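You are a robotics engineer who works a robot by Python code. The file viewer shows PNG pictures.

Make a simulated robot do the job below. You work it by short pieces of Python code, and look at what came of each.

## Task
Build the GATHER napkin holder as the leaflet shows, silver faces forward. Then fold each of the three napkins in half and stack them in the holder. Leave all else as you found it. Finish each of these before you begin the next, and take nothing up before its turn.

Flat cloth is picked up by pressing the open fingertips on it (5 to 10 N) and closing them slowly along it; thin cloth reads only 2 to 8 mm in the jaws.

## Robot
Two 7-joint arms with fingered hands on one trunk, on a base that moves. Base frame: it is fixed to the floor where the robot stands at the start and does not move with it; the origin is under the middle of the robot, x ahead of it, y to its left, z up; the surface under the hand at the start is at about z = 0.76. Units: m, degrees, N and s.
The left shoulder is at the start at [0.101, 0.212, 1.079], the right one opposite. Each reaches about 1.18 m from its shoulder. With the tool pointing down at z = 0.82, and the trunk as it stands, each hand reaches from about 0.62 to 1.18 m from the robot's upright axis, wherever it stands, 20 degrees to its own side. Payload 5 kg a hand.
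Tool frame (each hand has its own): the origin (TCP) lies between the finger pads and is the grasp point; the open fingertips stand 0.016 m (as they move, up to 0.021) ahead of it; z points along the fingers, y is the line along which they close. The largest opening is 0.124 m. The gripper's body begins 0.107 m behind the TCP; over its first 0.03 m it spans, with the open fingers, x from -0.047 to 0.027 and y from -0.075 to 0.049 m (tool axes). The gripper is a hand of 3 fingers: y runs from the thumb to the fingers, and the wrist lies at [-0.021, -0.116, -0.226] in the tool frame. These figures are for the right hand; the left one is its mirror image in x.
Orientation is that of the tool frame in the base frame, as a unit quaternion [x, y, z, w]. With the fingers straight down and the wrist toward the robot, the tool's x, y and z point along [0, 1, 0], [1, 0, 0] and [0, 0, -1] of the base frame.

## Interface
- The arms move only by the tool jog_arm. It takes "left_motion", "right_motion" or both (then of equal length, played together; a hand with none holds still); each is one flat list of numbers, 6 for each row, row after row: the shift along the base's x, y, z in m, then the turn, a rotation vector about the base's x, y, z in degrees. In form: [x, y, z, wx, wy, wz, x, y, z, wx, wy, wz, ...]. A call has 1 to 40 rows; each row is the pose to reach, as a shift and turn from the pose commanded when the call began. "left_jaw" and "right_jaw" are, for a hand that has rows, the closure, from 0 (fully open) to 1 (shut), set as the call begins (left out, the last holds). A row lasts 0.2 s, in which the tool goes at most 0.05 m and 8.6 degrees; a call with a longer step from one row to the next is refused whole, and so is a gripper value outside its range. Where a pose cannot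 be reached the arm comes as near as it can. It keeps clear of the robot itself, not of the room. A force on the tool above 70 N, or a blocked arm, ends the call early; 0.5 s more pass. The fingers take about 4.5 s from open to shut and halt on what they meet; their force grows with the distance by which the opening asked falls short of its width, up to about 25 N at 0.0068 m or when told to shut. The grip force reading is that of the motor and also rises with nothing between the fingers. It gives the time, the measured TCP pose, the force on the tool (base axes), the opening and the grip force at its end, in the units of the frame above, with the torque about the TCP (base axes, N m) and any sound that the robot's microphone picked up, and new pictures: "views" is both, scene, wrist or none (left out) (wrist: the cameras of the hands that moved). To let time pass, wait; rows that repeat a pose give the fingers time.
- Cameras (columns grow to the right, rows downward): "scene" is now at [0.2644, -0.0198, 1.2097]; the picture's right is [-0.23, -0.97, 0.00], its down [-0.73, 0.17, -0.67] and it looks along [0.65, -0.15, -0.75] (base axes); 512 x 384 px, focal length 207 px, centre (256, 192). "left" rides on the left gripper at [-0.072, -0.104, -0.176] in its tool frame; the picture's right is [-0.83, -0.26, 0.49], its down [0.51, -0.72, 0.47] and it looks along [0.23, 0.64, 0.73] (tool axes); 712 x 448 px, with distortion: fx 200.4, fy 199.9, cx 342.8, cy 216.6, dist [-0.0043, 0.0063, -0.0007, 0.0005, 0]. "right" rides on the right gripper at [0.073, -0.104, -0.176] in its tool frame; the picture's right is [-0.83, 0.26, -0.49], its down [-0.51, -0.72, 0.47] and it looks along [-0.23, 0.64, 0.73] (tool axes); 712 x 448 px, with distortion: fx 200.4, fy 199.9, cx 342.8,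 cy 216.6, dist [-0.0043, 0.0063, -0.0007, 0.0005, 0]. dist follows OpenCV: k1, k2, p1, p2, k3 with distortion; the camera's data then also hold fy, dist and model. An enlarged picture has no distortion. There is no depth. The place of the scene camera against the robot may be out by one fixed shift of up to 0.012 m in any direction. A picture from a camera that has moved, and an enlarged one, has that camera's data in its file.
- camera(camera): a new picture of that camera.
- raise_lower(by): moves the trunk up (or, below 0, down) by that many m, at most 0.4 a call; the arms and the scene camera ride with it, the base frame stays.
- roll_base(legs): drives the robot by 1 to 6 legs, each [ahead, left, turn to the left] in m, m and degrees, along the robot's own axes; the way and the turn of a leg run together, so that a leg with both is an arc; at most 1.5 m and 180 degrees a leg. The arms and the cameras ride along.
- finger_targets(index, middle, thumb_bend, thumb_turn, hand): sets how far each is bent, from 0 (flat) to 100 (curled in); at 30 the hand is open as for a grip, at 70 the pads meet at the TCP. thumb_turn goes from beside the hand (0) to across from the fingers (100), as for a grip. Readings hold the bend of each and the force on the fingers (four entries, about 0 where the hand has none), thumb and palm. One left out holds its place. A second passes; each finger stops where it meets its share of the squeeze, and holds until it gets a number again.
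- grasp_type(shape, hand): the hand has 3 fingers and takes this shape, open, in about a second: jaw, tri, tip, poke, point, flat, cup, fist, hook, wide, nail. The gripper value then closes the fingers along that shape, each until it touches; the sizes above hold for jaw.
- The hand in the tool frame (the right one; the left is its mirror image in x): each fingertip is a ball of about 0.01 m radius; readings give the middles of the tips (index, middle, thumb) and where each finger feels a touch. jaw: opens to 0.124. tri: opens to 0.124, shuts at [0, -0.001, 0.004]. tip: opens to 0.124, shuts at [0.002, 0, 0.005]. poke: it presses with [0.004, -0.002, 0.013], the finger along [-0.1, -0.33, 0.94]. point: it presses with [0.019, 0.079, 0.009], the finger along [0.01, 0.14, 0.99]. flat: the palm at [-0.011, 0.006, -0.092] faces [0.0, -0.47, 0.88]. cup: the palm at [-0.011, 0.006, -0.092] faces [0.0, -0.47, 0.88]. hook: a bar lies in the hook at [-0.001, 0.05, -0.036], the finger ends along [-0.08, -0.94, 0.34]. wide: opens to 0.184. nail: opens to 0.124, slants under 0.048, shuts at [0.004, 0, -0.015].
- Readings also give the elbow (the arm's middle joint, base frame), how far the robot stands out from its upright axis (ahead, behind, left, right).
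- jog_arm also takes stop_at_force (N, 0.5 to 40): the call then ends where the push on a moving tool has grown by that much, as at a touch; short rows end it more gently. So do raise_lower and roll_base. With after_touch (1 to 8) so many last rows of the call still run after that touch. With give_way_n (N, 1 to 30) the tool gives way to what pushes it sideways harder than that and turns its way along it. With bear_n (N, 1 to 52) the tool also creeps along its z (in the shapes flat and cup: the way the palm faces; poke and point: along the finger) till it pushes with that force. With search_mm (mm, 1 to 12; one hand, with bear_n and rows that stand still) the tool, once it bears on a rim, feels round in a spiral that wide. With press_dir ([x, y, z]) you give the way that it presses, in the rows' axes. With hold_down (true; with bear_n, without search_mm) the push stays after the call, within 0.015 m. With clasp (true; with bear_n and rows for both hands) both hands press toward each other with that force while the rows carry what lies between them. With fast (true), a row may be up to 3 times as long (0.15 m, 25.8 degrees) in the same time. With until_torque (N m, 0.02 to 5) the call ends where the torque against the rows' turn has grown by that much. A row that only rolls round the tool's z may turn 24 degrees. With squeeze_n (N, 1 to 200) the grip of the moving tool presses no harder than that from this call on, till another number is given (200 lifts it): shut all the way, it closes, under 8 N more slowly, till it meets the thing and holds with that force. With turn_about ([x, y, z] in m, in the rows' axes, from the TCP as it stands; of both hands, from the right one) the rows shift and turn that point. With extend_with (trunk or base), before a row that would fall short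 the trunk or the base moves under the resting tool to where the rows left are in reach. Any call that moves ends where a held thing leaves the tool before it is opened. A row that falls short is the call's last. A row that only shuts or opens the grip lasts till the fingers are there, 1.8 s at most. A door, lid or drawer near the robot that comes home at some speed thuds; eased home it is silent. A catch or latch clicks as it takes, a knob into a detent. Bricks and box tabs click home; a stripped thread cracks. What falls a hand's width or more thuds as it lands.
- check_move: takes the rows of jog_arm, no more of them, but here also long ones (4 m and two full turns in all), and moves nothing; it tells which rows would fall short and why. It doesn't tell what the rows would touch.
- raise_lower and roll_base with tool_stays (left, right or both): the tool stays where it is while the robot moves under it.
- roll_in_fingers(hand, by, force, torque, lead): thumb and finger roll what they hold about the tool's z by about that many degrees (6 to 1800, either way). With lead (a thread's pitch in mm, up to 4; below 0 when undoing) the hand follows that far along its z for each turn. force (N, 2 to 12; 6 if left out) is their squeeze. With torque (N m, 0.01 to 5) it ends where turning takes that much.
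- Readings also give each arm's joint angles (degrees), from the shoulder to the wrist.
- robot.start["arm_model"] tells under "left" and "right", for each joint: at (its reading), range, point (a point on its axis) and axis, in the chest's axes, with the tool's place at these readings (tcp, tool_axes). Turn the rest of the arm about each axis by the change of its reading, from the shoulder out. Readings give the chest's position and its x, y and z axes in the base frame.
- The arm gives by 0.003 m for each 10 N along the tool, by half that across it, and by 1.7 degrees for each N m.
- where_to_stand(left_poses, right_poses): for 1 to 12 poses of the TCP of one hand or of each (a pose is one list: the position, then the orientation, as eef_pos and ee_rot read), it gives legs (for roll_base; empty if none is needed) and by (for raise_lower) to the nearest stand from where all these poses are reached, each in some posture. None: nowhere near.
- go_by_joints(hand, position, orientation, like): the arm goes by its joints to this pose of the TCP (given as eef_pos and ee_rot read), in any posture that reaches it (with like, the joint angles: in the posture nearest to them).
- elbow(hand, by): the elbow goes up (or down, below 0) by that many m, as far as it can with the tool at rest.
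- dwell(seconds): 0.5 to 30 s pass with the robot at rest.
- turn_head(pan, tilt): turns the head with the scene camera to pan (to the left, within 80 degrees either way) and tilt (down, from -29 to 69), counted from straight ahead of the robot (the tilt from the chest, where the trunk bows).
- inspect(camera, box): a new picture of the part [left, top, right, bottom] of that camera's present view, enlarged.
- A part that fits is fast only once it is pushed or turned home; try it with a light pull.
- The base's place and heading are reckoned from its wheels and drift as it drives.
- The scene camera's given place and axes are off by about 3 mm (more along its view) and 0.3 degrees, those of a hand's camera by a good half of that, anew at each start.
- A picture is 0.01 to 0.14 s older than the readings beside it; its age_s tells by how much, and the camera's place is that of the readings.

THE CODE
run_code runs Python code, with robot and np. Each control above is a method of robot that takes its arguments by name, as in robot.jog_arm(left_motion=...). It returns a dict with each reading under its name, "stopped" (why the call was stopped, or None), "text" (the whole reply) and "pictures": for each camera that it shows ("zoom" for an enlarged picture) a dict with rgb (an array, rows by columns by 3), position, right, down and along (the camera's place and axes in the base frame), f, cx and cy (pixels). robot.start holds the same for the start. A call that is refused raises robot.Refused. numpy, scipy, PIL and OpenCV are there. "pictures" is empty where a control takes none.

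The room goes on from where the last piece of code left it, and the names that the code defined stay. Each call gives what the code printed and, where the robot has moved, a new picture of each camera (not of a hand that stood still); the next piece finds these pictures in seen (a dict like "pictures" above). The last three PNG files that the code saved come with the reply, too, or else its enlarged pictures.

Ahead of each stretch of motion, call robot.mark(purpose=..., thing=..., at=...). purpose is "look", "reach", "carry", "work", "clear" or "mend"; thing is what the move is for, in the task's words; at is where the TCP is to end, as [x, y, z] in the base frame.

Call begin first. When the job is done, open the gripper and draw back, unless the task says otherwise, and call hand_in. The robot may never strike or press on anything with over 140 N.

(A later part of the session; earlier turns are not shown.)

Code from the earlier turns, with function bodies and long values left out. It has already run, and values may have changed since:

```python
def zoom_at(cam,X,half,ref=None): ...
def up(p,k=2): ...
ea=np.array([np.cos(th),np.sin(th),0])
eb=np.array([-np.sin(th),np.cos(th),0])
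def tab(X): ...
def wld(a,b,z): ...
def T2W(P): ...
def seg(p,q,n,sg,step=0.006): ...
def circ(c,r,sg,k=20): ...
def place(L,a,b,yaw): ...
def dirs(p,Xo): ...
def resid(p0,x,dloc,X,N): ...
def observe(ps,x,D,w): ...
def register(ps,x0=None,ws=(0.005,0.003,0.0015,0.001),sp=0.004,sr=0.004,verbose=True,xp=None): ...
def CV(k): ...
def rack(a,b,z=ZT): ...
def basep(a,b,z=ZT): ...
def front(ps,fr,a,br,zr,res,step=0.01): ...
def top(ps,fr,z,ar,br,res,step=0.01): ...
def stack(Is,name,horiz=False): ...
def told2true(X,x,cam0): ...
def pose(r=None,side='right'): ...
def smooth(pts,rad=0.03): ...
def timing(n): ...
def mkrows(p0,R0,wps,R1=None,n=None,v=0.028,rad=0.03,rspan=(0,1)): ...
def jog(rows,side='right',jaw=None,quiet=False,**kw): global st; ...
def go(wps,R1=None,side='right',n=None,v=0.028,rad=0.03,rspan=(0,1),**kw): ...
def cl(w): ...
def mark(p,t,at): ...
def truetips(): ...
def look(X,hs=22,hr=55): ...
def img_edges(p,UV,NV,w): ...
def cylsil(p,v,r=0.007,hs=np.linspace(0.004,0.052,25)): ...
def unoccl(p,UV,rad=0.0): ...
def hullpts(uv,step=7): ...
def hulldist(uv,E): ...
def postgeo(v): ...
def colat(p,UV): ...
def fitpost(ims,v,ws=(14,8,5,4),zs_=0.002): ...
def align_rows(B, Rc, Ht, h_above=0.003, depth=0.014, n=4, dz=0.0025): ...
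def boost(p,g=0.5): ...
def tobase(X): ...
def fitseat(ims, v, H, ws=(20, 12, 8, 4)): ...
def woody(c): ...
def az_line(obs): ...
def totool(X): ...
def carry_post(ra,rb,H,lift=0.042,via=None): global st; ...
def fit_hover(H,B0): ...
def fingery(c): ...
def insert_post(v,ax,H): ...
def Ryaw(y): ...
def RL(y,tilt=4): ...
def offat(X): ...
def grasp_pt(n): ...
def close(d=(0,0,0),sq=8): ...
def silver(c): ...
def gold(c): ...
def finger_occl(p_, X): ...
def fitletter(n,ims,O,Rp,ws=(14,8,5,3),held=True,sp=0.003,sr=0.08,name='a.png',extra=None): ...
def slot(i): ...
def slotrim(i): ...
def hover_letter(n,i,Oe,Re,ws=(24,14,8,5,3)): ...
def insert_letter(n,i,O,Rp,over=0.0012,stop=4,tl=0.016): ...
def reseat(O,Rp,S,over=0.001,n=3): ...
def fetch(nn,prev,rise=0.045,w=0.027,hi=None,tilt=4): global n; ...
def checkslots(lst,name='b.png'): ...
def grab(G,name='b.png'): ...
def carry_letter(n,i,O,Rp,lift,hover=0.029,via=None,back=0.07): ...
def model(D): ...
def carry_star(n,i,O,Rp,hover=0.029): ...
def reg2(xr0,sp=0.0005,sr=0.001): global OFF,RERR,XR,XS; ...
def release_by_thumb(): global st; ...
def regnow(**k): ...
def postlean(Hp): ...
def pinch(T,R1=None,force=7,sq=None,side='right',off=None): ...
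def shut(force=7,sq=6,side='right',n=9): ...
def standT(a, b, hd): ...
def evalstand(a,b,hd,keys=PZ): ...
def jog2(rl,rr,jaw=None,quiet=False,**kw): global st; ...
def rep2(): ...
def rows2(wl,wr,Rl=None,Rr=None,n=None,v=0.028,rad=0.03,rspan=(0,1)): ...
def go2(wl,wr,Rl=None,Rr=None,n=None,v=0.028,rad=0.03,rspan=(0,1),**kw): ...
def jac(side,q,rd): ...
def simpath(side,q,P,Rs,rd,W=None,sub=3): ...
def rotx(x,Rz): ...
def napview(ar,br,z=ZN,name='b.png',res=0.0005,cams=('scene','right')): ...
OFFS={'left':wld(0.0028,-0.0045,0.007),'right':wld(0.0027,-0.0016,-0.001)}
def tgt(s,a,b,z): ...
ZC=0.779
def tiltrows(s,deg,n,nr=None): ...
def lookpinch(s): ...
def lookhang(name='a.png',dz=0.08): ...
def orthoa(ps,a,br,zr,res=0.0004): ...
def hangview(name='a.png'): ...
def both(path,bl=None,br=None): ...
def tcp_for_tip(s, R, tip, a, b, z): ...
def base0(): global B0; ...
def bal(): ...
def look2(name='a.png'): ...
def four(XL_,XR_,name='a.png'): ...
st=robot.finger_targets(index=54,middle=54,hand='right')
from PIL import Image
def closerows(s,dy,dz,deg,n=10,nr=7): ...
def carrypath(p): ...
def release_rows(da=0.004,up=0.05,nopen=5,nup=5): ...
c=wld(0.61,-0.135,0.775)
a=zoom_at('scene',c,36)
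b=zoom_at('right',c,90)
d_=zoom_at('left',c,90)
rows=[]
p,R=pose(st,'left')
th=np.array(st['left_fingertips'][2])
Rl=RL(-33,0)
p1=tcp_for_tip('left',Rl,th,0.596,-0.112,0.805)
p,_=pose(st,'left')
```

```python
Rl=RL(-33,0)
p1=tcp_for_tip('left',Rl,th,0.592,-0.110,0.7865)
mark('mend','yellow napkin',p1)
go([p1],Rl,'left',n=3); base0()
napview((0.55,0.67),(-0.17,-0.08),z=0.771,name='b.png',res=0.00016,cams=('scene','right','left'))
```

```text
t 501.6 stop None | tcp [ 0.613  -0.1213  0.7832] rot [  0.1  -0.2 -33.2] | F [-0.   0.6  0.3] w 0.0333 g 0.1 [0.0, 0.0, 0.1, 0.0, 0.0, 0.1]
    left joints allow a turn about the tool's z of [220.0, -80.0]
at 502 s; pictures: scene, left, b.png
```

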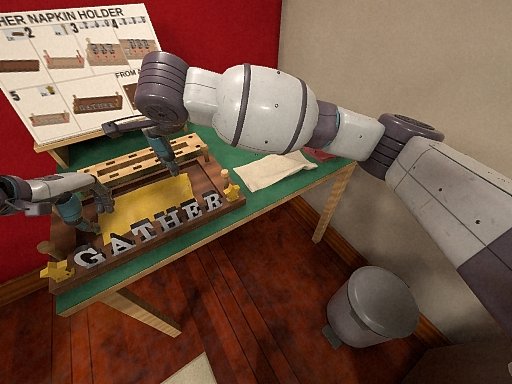

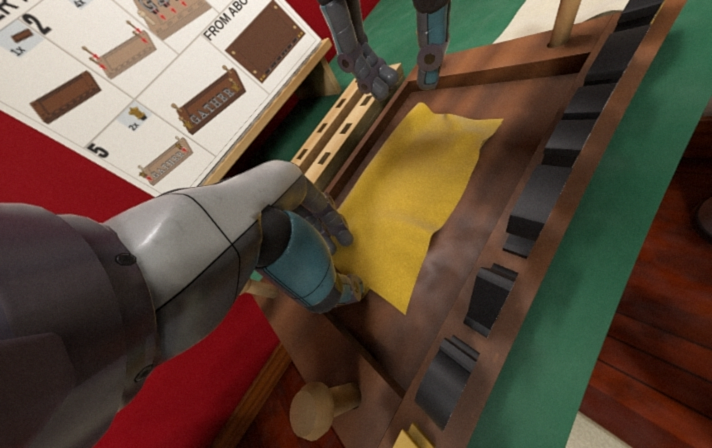

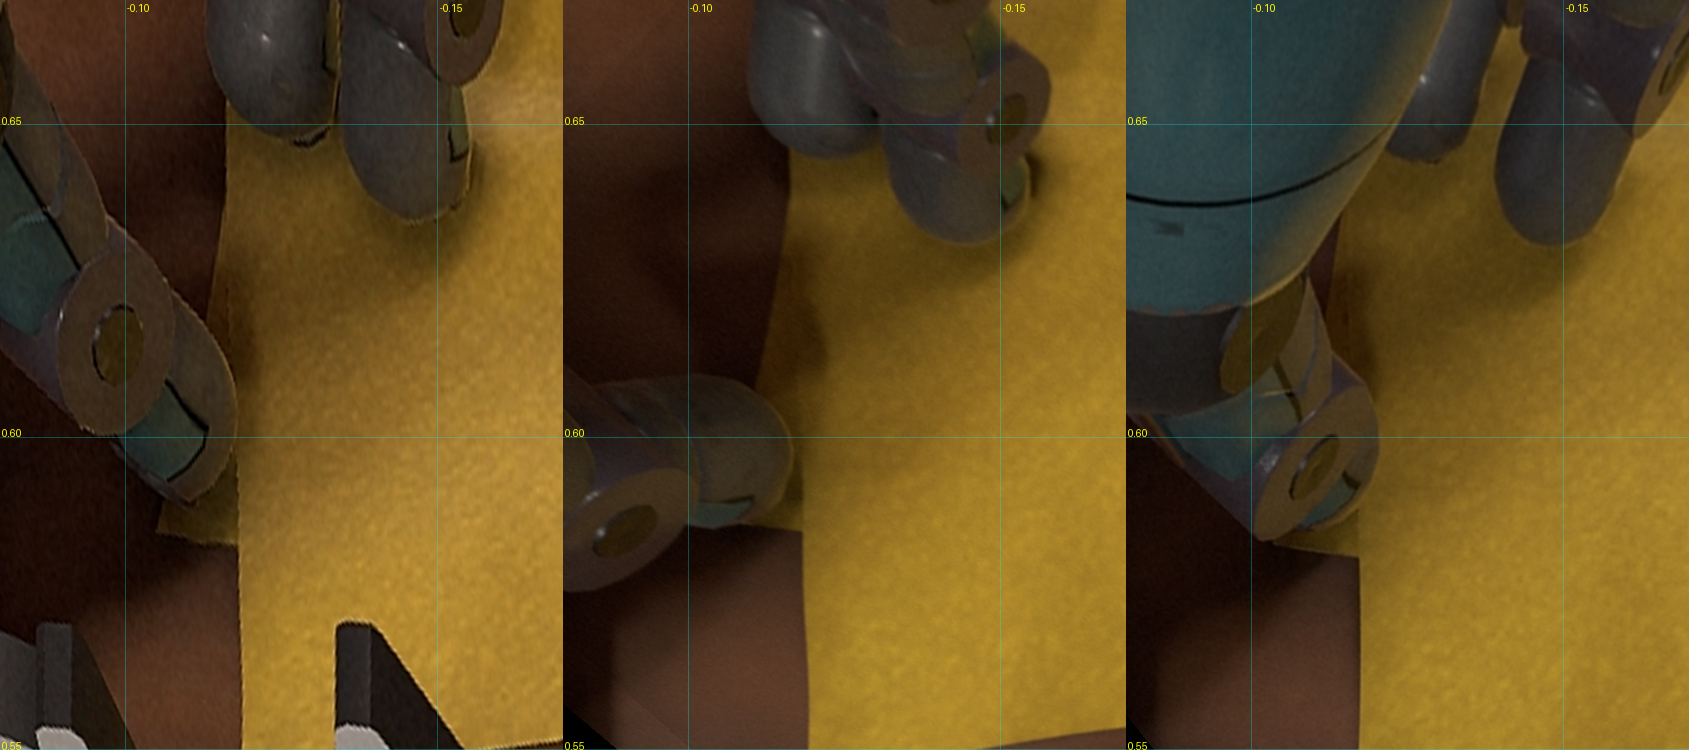

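```python
mark('mend','yellow napkin',pose(st,'left')[0])
jog([np.r_[0.0006*eb+[0,0,-0.0012],0,0,0]]*4,'left',bear_n=4.0); bal()
napview((0.55,0.67),(-0.17,-0.08),z=0.771,name='b.png',res=0.00016,cams=('scene','right'))
```

```text
t 502.8 stop None | tcp [ 0.6125 -0.1209  0.7808] rot [  0.1  -0.3 -33.2] | F [-0.3  0.5  4. ] w 0.034 g 0.1 [0.0, 0.1, 0.0, 0.0, 1.6, 0.0]
    left joints allow a turn about the tool's z of [220.0, -80.0]
   left Fz 3.7 cop y mm 21 [[-0.0085, 0.027, 0.0048], [0.015, 0.0276, 0.0054], [0.0, -0.0281, 0.0042]] [0.0, 0.1, 0.0, 0.0, 1.6, 0.0] [-0.21, 0.55, 3.32]
   right Fz -0.1 cop y mm -57 [[0.0087, 0.0261, 0.004], [-0.0156, 0.0255, 0.0048], [0.0005, -0.0279, 0.0038]] [0.1, 0.0, 0.0, 0.0, 0.0, 0.0] [0.02, -0.04, 0.18]
at 503 s; pictures: scene, b.png
```

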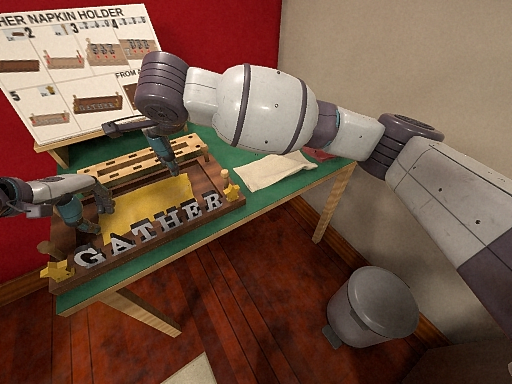

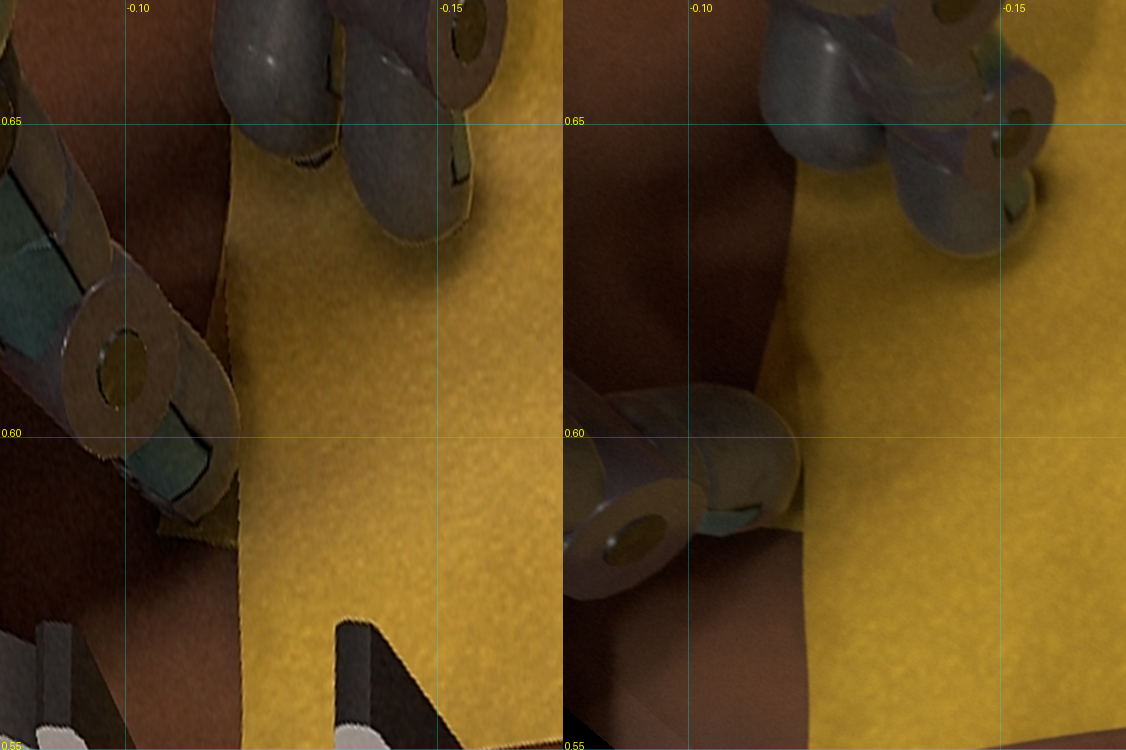

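```python
mark('mend','yellow napkin',pose(st,'left')[0]+0.002*ea)
jog([np.r_[-0.021*u*ea,0,0,0] for u in np.arange(1,6)/5],'left',bear_n=3.5)
def stretch(s,da,db,n=8,bear=3.5):
    p,R=pose(st,s); M=R.as_matrix(); tips=np.array(st[s+'_fingertips']); yt=tips[2,1]; yf=tips[:2,1].mean()
    y=tab(M[:,1])[:2]; y=y/np.linalg.norm(y); v0=(yf-yt)*y; v1=v0+[da,db]
    dW=np.linalg.norm(v1)-np.linalg.norm(v0); nr=dW/0.0055
    rows=[]
    for i in range(1,n+1):
        u=min(i/nr,1); v=v0+u*np.array([da,db]); L=np.linalg.norm(v); yy=v/L
        dyaw=np.degrees(np.arctan2(v[1],v[0])-np.arctan2(v0[1],v0[0]))
        sh=yt*y-(yt-(L-np.linalg.norm(v0))/2)*yy
        rows.append(np.r_[sh[0]*ea+sh[1]*eb,0,0,dyaw])
    return jog(rows,s,jaw=cl(st[s+'_width']+dW),bear_n=bear)
stretch('left',0.024,0.004,n=5)
print(st['left_fingertips'])
napview((0.51,0.71),(-0.25,-0.07),z=0.771,name='b.png',res=0.0003,cams=('scene','right','left'))
```

```text
t 504.5 stop None | tcp [ 0.5926 -0.1201  0.781 ] rot [  0.1  -0.2 -33.2] | F [1.2 0.3 2.7] w 0.0345 g 0.1 [0.0, 0.0, 0.1, 0.0, 1.0, 0.0]
    left joints allow a turn about the tool's z of [220.0, -90.0]
t 506.0 stop None | tcp [ 0.6038 -0.1183  0.7804] rot [ -0.1  -0.4 -20.5] | F [-0.3  0.8  3.6] w 0.047 g 4.6 [0.1, 0.0, 0.0, 0.1, 2.7, 0.1]
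    left joints allow a turn about the tool's z of [230.0, -70.0]
[[-0.0099, 0.028, 0.0041], [0.0156, 0.0352, 0.0038], [-0.0004, -0.03, 0.0025]]
at 506 s; pictures: scene, left, b.png
```

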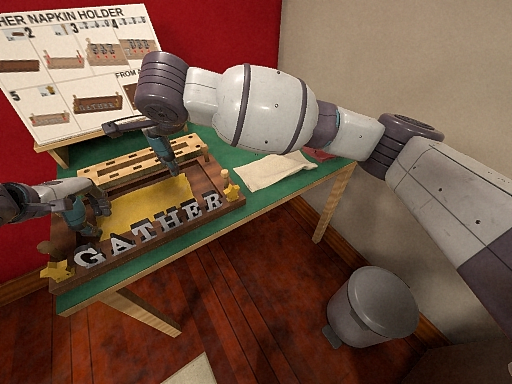

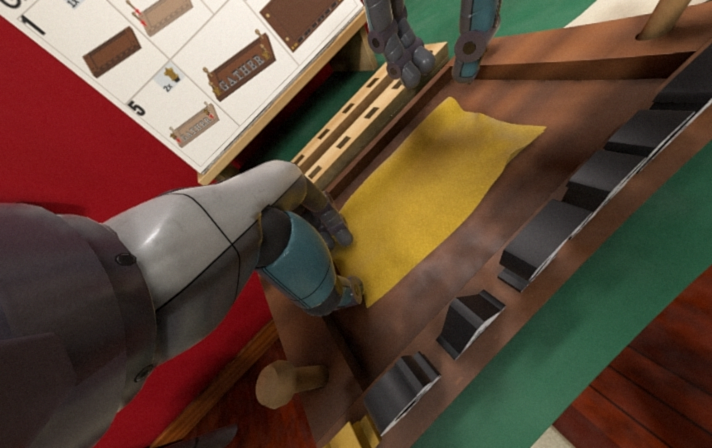

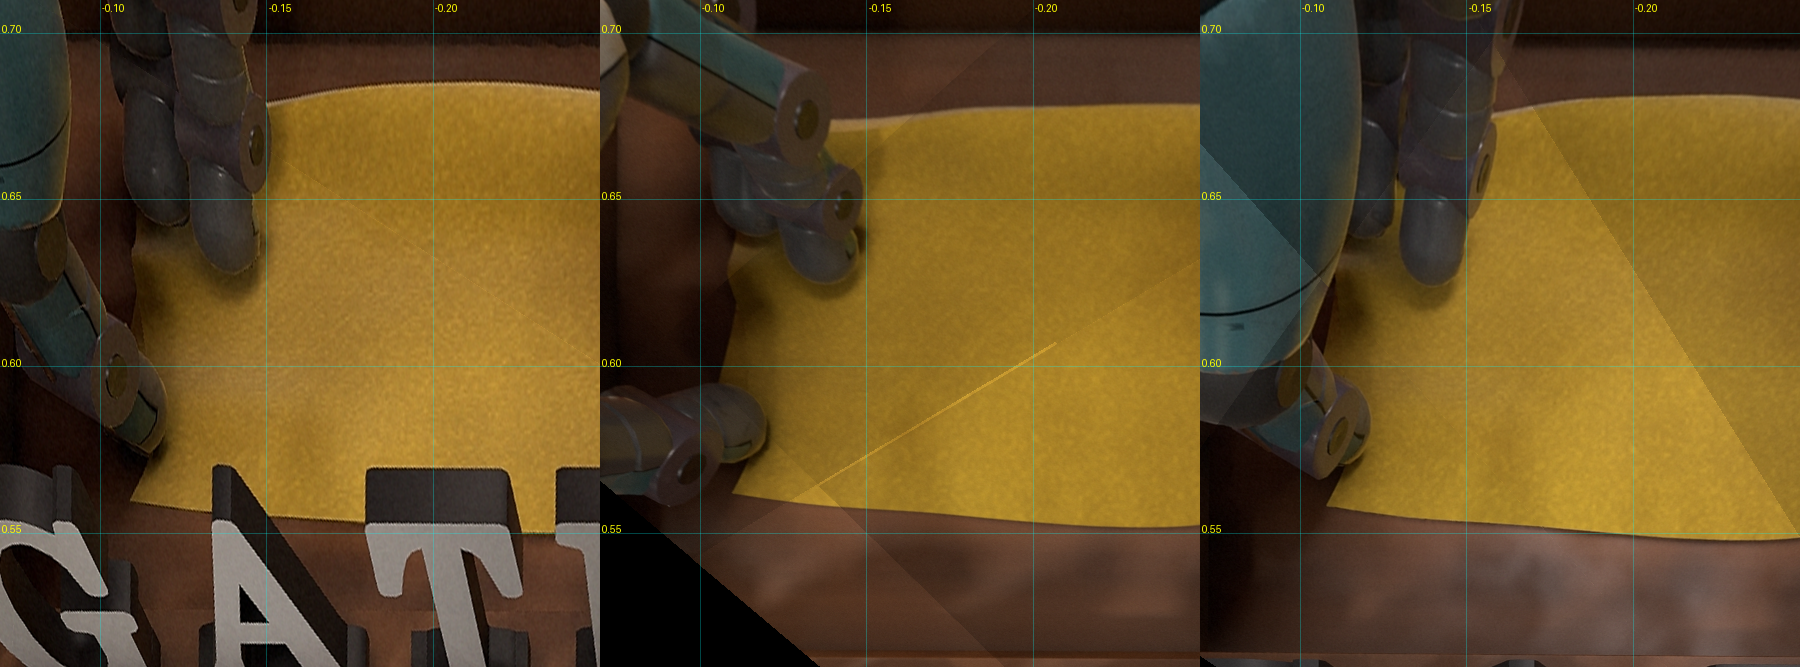

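```python
p,R=pose(st,'left')
mark('clear','yellow napkin',p+[0,0,0.06])
jog([[0,0,z,0,0,0] for z in (0.004,0.014,0.032,0.05,0.06)],'left',jaw=cl(0.047))
napview((0.50,0.72),(-0.42,-0.06),z=0.773,name='b.png',res=0.00056,cams=('scene','left','right'))
c=wld(0.60,-0.125,0.775)
a=zoom_at('scene',c,44); b=zoom_at('right',c,110)
stack([up(a,1.3)['rgb'],b['rgb']],'a.png',True)
```

```text
t 507.7 stop None | tcp [ 0.6034 -0.1188  0.8401] rot [ -0.1  -0.4 -20.6] | F [0.1 0.8 0.1] w 0.0442 g 0.1 [0.0, 0.0, 0.0, 0.1, 0.1, 0.0]
    left joints allow a turn about the tool's z of [230.0, -80.0]
at 508 s; pictures: scene, left, b.png, a.png
```

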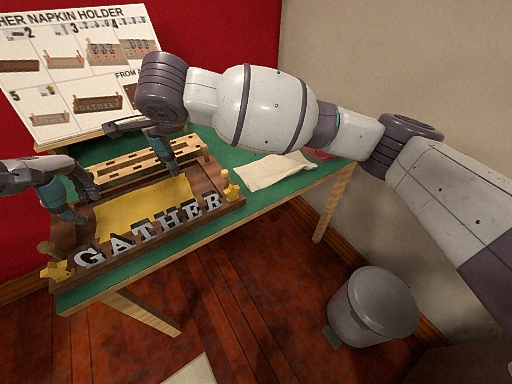

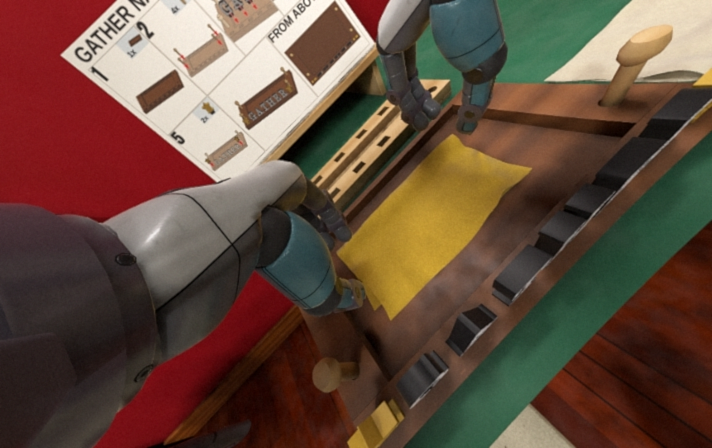

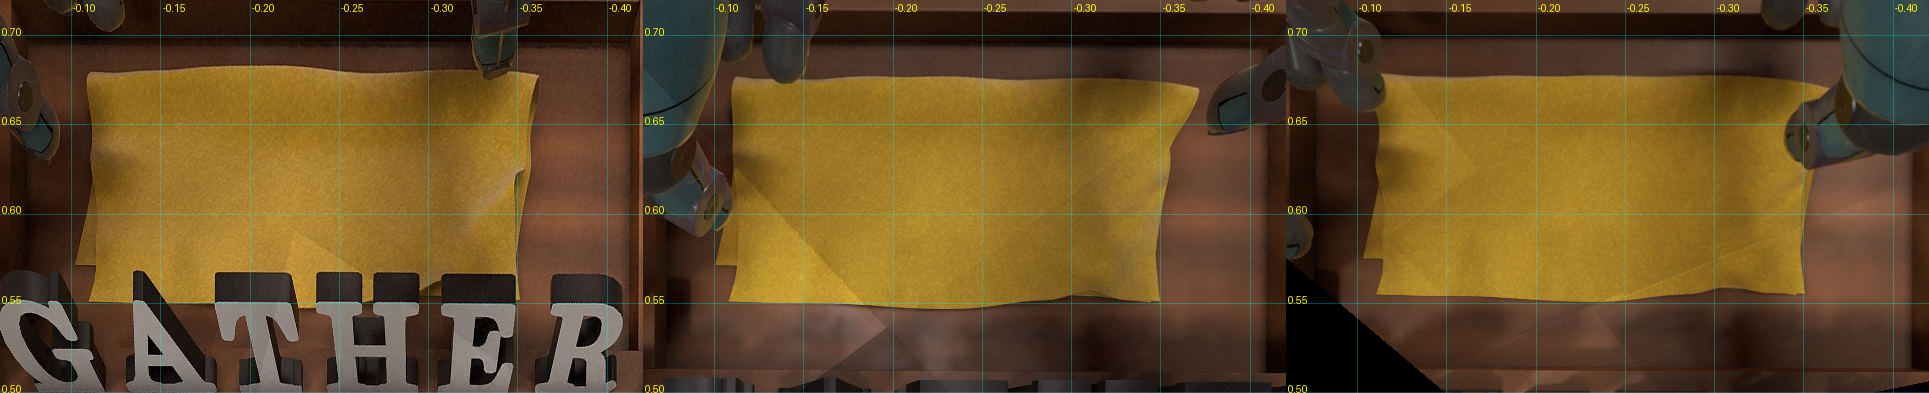

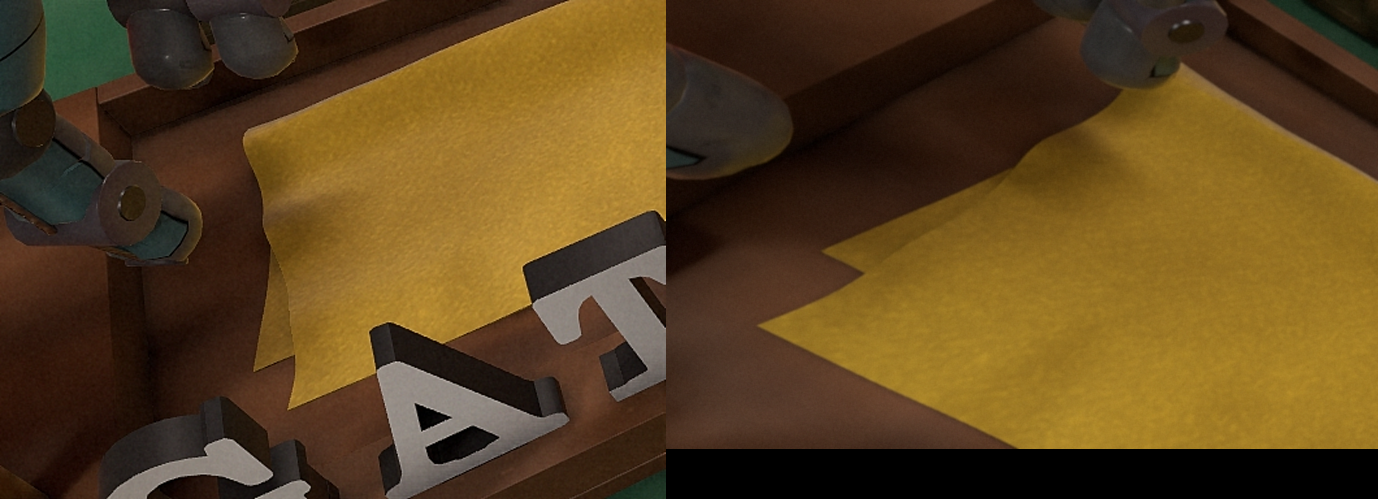

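```python
BL,BR=-0.535,-0.712
wl=[tgt('left',0.60,-0.16,0.905),tgt('left',0.545,-0.45,0.915),tgt('left',0.515,BL,0.905),tgt('left',0.51,BL,0.87)]
wr=[tgt('right',0.63,-0.35,0.905),tgt('right',0.55,-0.63,0.915),tgt('right',0.515,BR,0.905),tgt('right',0.51,BR,0.87)]
mark('reach','cream napkin',wl[-1])
rl,rr=rows2(wl,wr,RL(-10,0),RL(2,0),v=0.034,rad=0.035)
r=robot.check_move(left_motion=[float(x) for x in np.ravel(rl)],right_motion=[float(x) for x in np.ravel(rr)]); print(len(rl),r['text'][:100])
pl=pose(st,'left')[0]; pr=pose(st,'right')[0]
print(np.array([np.r_[tab(pl+a[:3]+OFFS['left']),tab(pr+b[:3]+OFFS['right'])] for a,b in zip(rl,rr)]).round(3))
assert r['text'].startswith('every')
jog2(rl,rr,jaw=(cl(0.036),cl(0.036)))
napview((0.45,0.66),(-0.79,-0.47),z=0.765,name='b.png',res=0.0005,cams=('scene','left','right'))
```

```text
15 every row is in reach
left fingertips at the last pose, as now bent (base frame): [[0.671, -0.369, 0
[[ 0.605 -0.131  0.859  0.642 -0.335  0.858]
 [ 0.603 -0.142  0.877  0.637 -0.341  0.877]
 [ 0.6   -0.161  0.896  0.63  -0.356  0.897]
 [ 0.594 -0.192  0.906  0.62  -0.384  0.906]
 [ 0.587 -0.228  0.907  0.61  -0.42   0.908]
 [ 0.579 -0.268  0.909  0.599 -0.458  0.909]
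 [ 0.572 -0.31   0.91   0.588 -0.498  0.91 ]
 [ 0.563 -0.353  0.912  0.576 -0.539  0.912]
 [ 0.555 -0.395  0.913  0.564 -0.579  0.913]
 [ 0.547 -0.435  0.914  0.553 -0.618  0.914]
 [ 0.537 -0.471  0.912  0.541 -0.652  0.912]
 [ 0.527 -0.502  0.909  0.528 -0.681  0.909]
 [ 0.517 -0.527  0.902  0.518 -0.704  0.901]
 [ 0.512 -0.535  0.884  0.512 -0.712  0.884]
 [ 0.51  -0.535  0.87   0.51  -0.712  0.87 ]]
t 511.2 stop None base [-0.0295, -0.1989, -2.8] chest [-0.0046 -0.2083  1.0892]
  l [ 0.5075 -0.5299  0.8628] yaw -9.9 fingersdown 0.23 roll 0.3 F [0.2 0.8 0.4] Tx 0.03 w 0.034 g 0.0 el [ 0.56 -0.08  1.06] [124, 16, -86, 112, 53, -103, 100]
  r [ 0.5079 -0.7106  0.871 ] yaw 2.1 fingersdown 0.31 roll -0.4 F [ 0.  -0.2  0.1] Tx 0.05 w 0.035 g 0.1 el [-0.01 -0.89  1.01] [103, 67, -59, 115, 71, -68, 24]
at 511 s; pictures: scene, right, left, b.png
```

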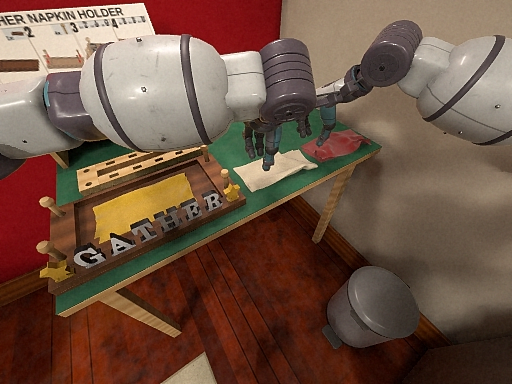

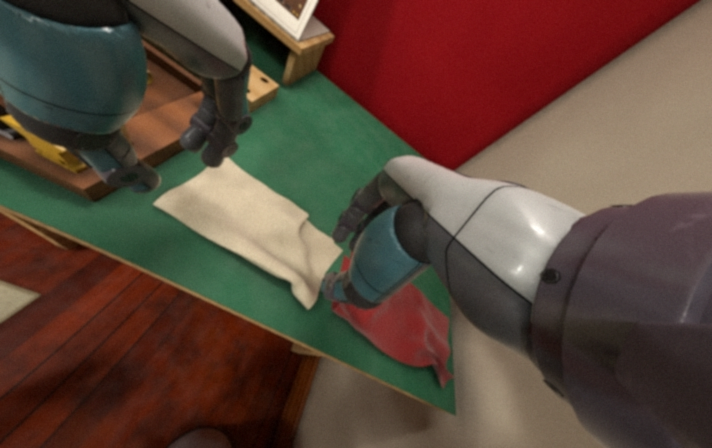

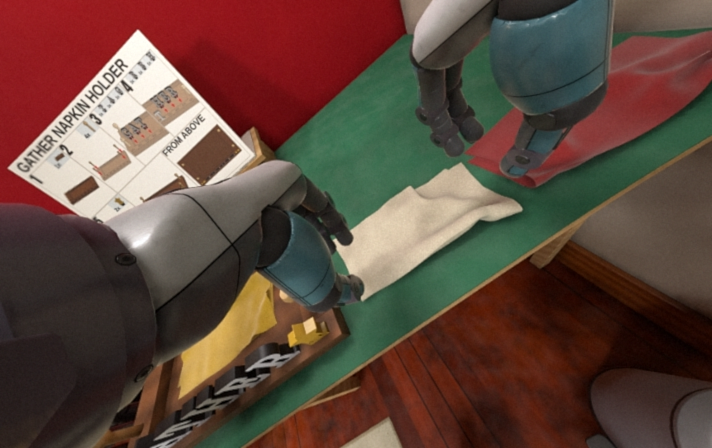

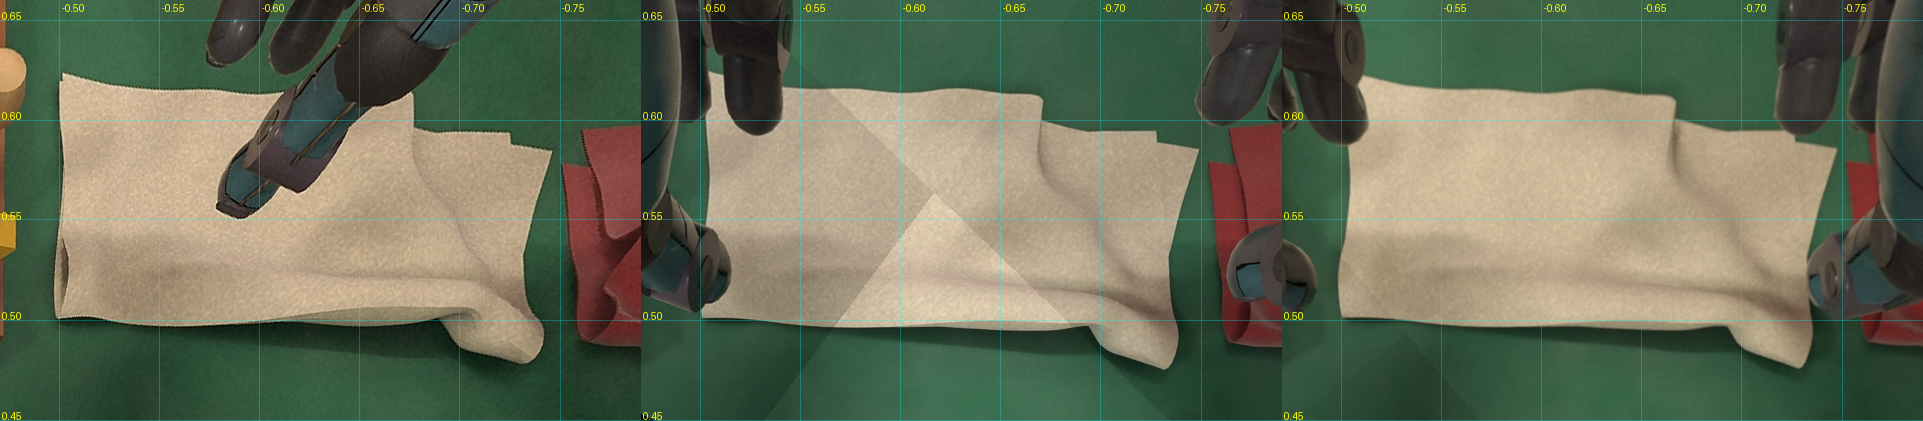

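```python
cr=wld(0.53,-0.70,0.768); cl_=wld(0.53,-0.53,0.768)
a=zoom_at('scene',cr,44); b=zoom_at('left',cr,80); c=zoom_at('right',cr,110)
stack([up(a,1.25)['rgb'],b['rgb']],'a.png',True)
a2=zoom_at('scene',cl_,50); c2=zoom_at('right',cl_,90)
stack([up(a2,1.25)['rgb'],c2['rgb']],'b.png',True)
Image.fromarray(c['rgb']).save('c.png')
```

```text
at 511 s; pictures: a.png, b.png, c.png
```

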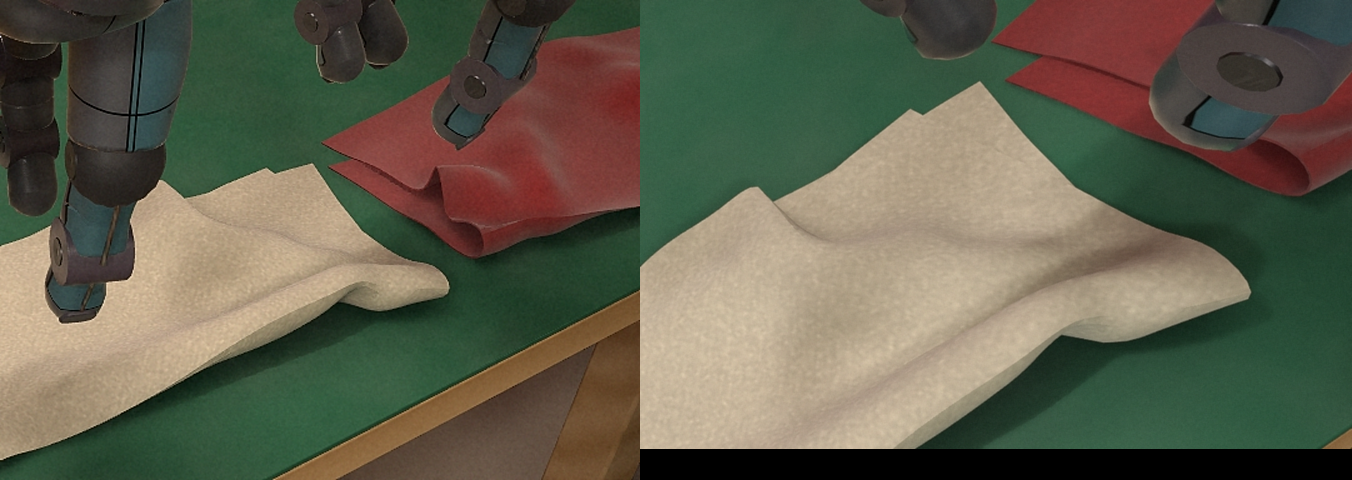

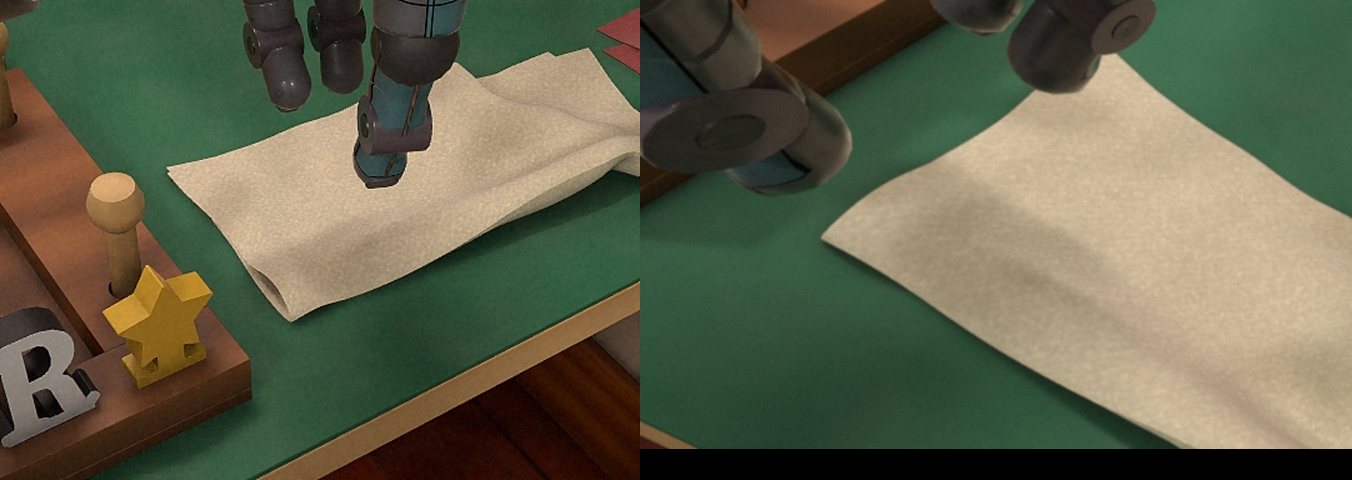

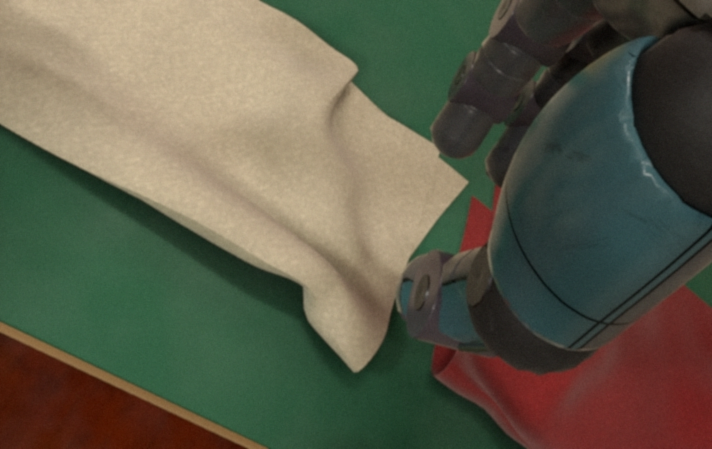

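```python
Rl,Rr=RL(-14,-0.3),RL(-5,0)
fl=np.array([0.003,0.027,0.005]); fr=np.array([-0.004,0.027,0.005])
def fin_at(s,R,f,a,b,z):   # told TCP: finger middle above true (a,b), true TCP height z
    p=wld(a,b,0)-R.apply(f); p[2]=z; return p-OFFS[s]
pl=fin_at('left',Rl,fl,0.520,-0.536,ZC+0.002); pr=fin_at('right',Rr,fr,0.511,-0.712,ZC+0.002)
mark('reach','cream napkin',pl)
rl,rr=rows2([pl+[0,0,0.04],pl],[pr+[0,0,0.04],pr],Rl,Rr,n=8,rad=0.02,rspan=(0,0.7))
r=robot.check_move(left_motion=[float(x) for x in np.ravel(rl)],right_motion=[float(x) for x in np.ravel(rr)]); print(len(rl),r['text'][:100])
assert r['text'].startswith('every')
jog2(rl,rr); base0()
def pinchview():
    pl,_=pose(st,'left'); pr,_=pose(st,'right')
    a=zoom_at('right',pl,70); b=zoom_at('left',pr,70); c=zoom_at('scene',(pl+pr)/2+0.02*ea,70)
    stack([a['rgb'],b['rgb']],'a.png',True)
    Image.fromarray(c['rgb']).resize((1024,768),Image.BICUBIC).save('b.png')
pinchview()
```

```text
8 every row is in reach
left fingertips at the last pose, as now bent (base frame): [[0.648, -0.375, 0
t 513.3 stop None base [-0.0296, -0.1989, -2.8] chest [-0.005  -0.2083  1.0901]
  l [ 0.4904 -0.5285  0.7737] yaw -13.9 fingersdown 0.16 roll 0.0 F [-0.1  0.9  1. ] Tx -0.05 w 0.034 g 0.1 el [ 0.55 -0.07  1.01] [119, 17, -92, 114, 45, -97, 101]
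  r [ 0.4815 -0.7045  0.7821] yaw -4.9 fingersdown -0.28 roll 0.4 F [-0.1 -0.2  0.2] Tx 0.04 w 0.035 g 0.1 el [-0.05 -0.88  0.99] [94, 70, -62, 120, 59, -62, 37]
at 513 s; pictures: scene, right, left, a.png, b.png
```

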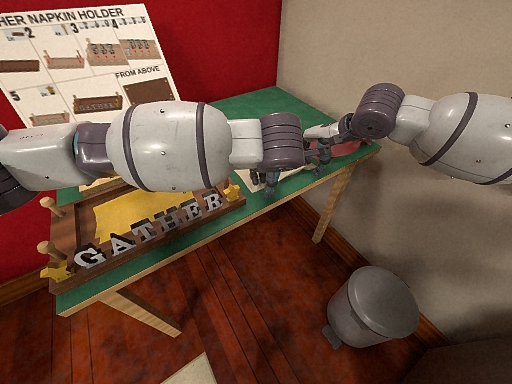

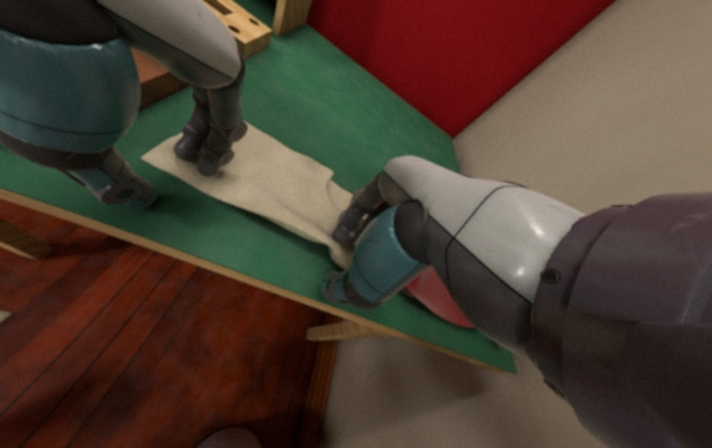

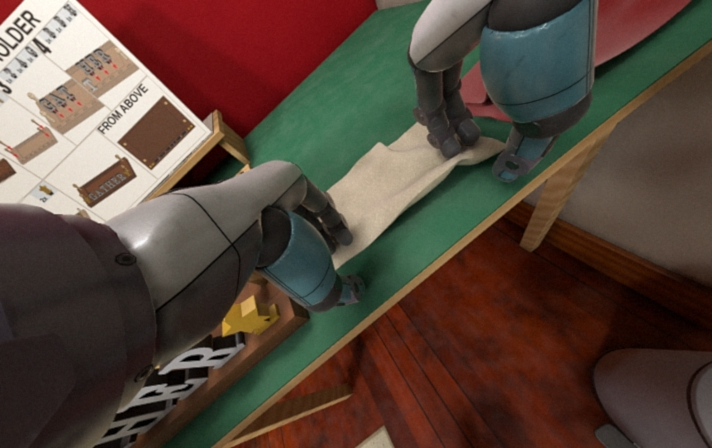

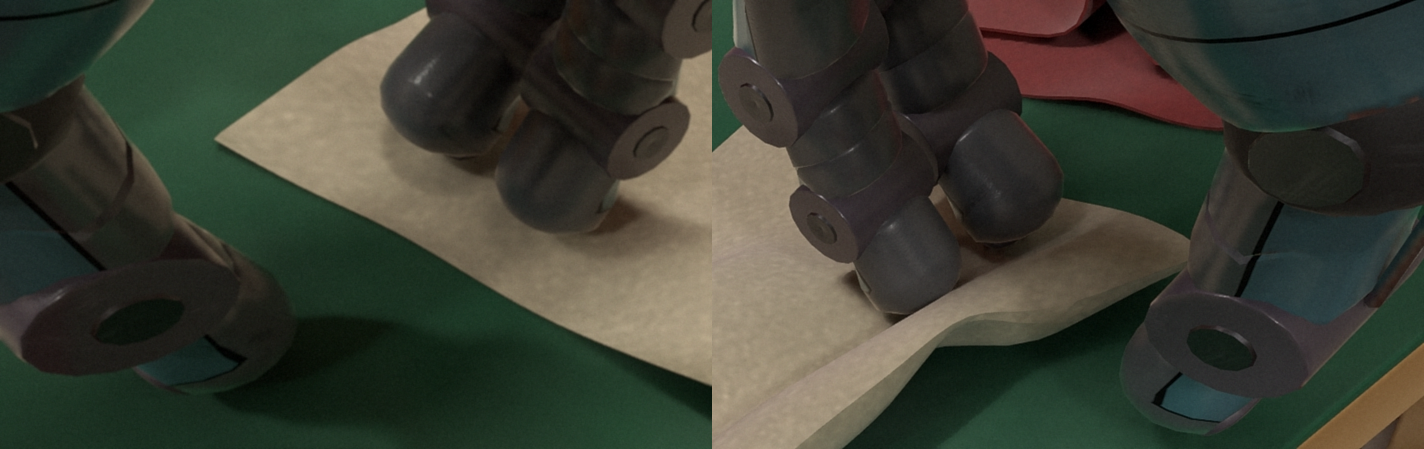

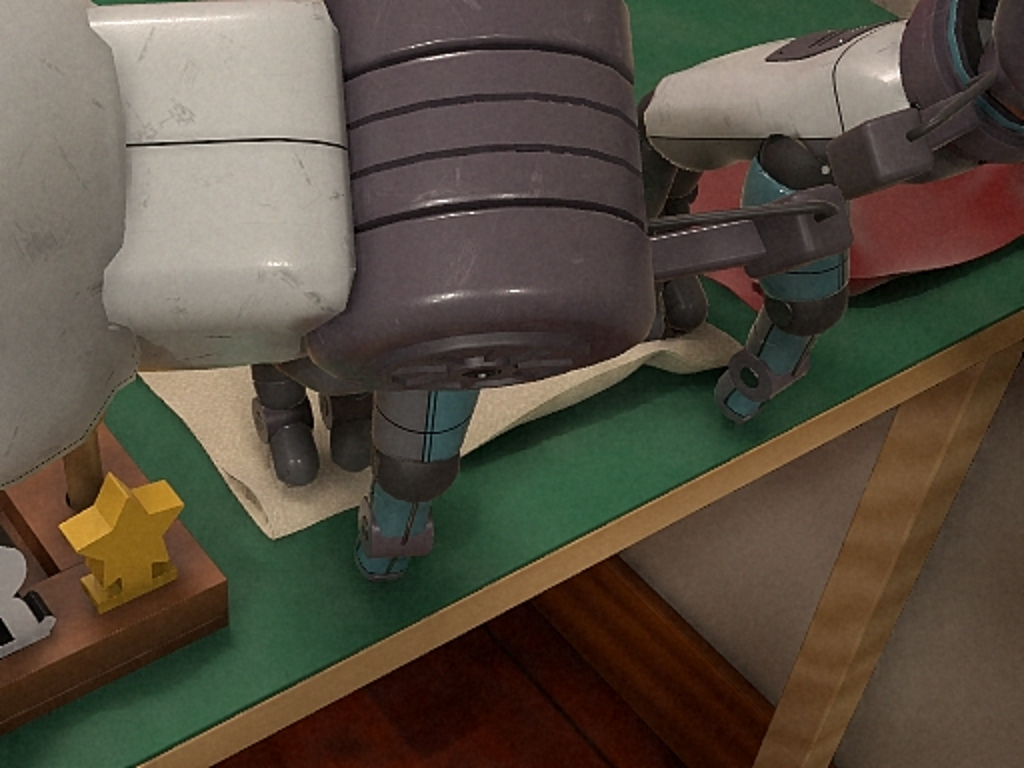

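```python
mark('work','cream napkin',pose(st,'left')[0]+0.026*ea)
us=[0,0,0.15,0.35,0.6,0.85,1]
rl=[np.r_[0.026*u*ea+[0,0,-0.0014],0,0,0] for u in us]; rr=[np.r_[0.008*u*ea+[0,0,-0.0025],0,0,0] for u in us]
jog2(rl,rr); bal(); pinchview()
```

```text
t 515.1 stop None base [-0.0296, -0.1988, -2.8] chest [-0.005  -0.208   1.0901]
  l [ 0.5164 -0.5276  0.7734] yaw -13.9 fingersdown 0.24 roll -0.1 F [-0.5  0.7  2.3] Tx -0.01 w 0.0348 g 0.0 el [ 0.55 -0.06  1.01] [119, 18, -92, 112, 45, -95, 98]
  r [ 0.4895 -0.7037  0.7806] yaw -4.9 fingersdown -0.28 roll 0.4 F [0.  0.  0.2] Tx 0.02 w 0.035 g 0.1 el [-0.04 -0.88  0.99] [94, 69, -62, 119, 58, -62, 36]
   left Fz 1.3 cop y mm 11 [[-0.0091, 0.0282, 0.0054], [0.0157, 0.0278, 0.0049], [0.0, -0.0291, 0.0036]] [0.0, 0.0, 0.1, 0.1, 0.0, 0.1] None
   right Fz 0.0 cop y mm -47 [[0.008, 0.0266, 0.0054], [-0.0159, 0.027, 0.0047], [0.0004, -0.0292, 0.0047]] [0.1, 0.0, 0.0, 0.0, 0.0, 0.0] None
at 515 s; pictures: scene, right, left, a.png, b.png
```

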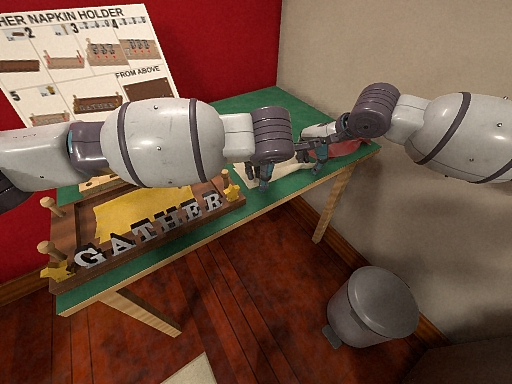

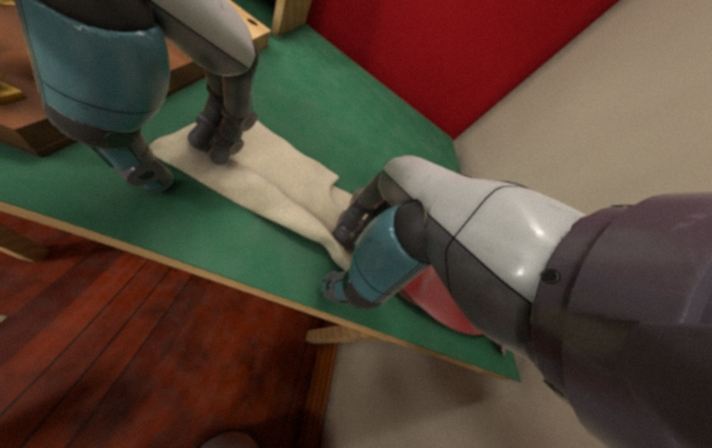

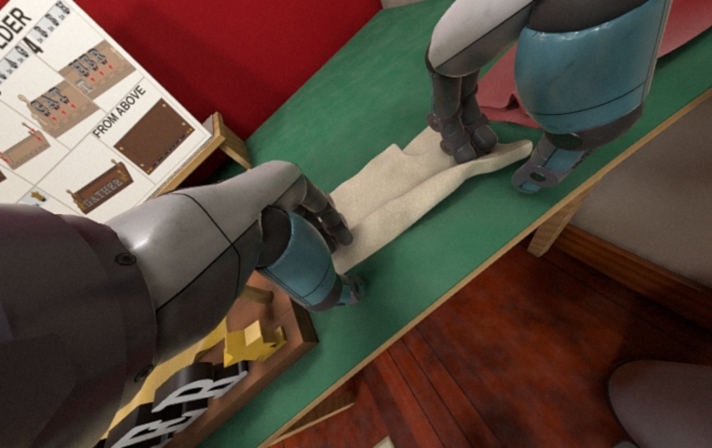

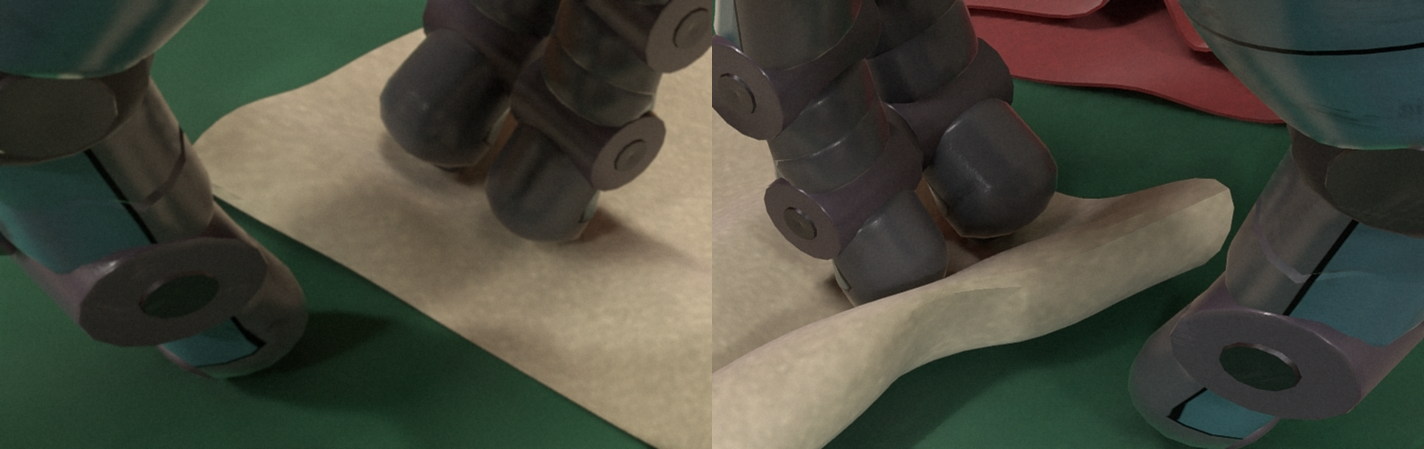

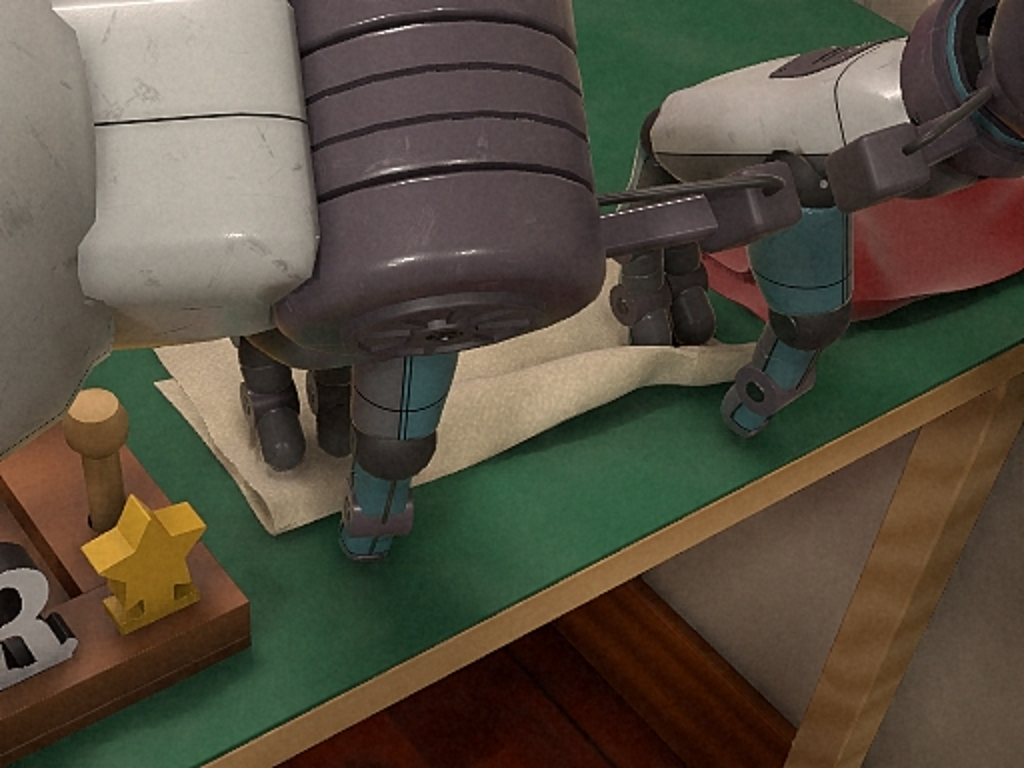

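```python
napview((0.46,0.67),(-0.62,-0.47),z=0.763,name='c.png',res=0.0003,cams=('scene','left','right'))
c=wld(0.53,-0.51,0.765)
a=zoom_at('scene',c,32)
Image.fromarray(up(a,2)['rgb']).save('a.png')
```

```text
at 515 s; pictures: c.png, a.png
```

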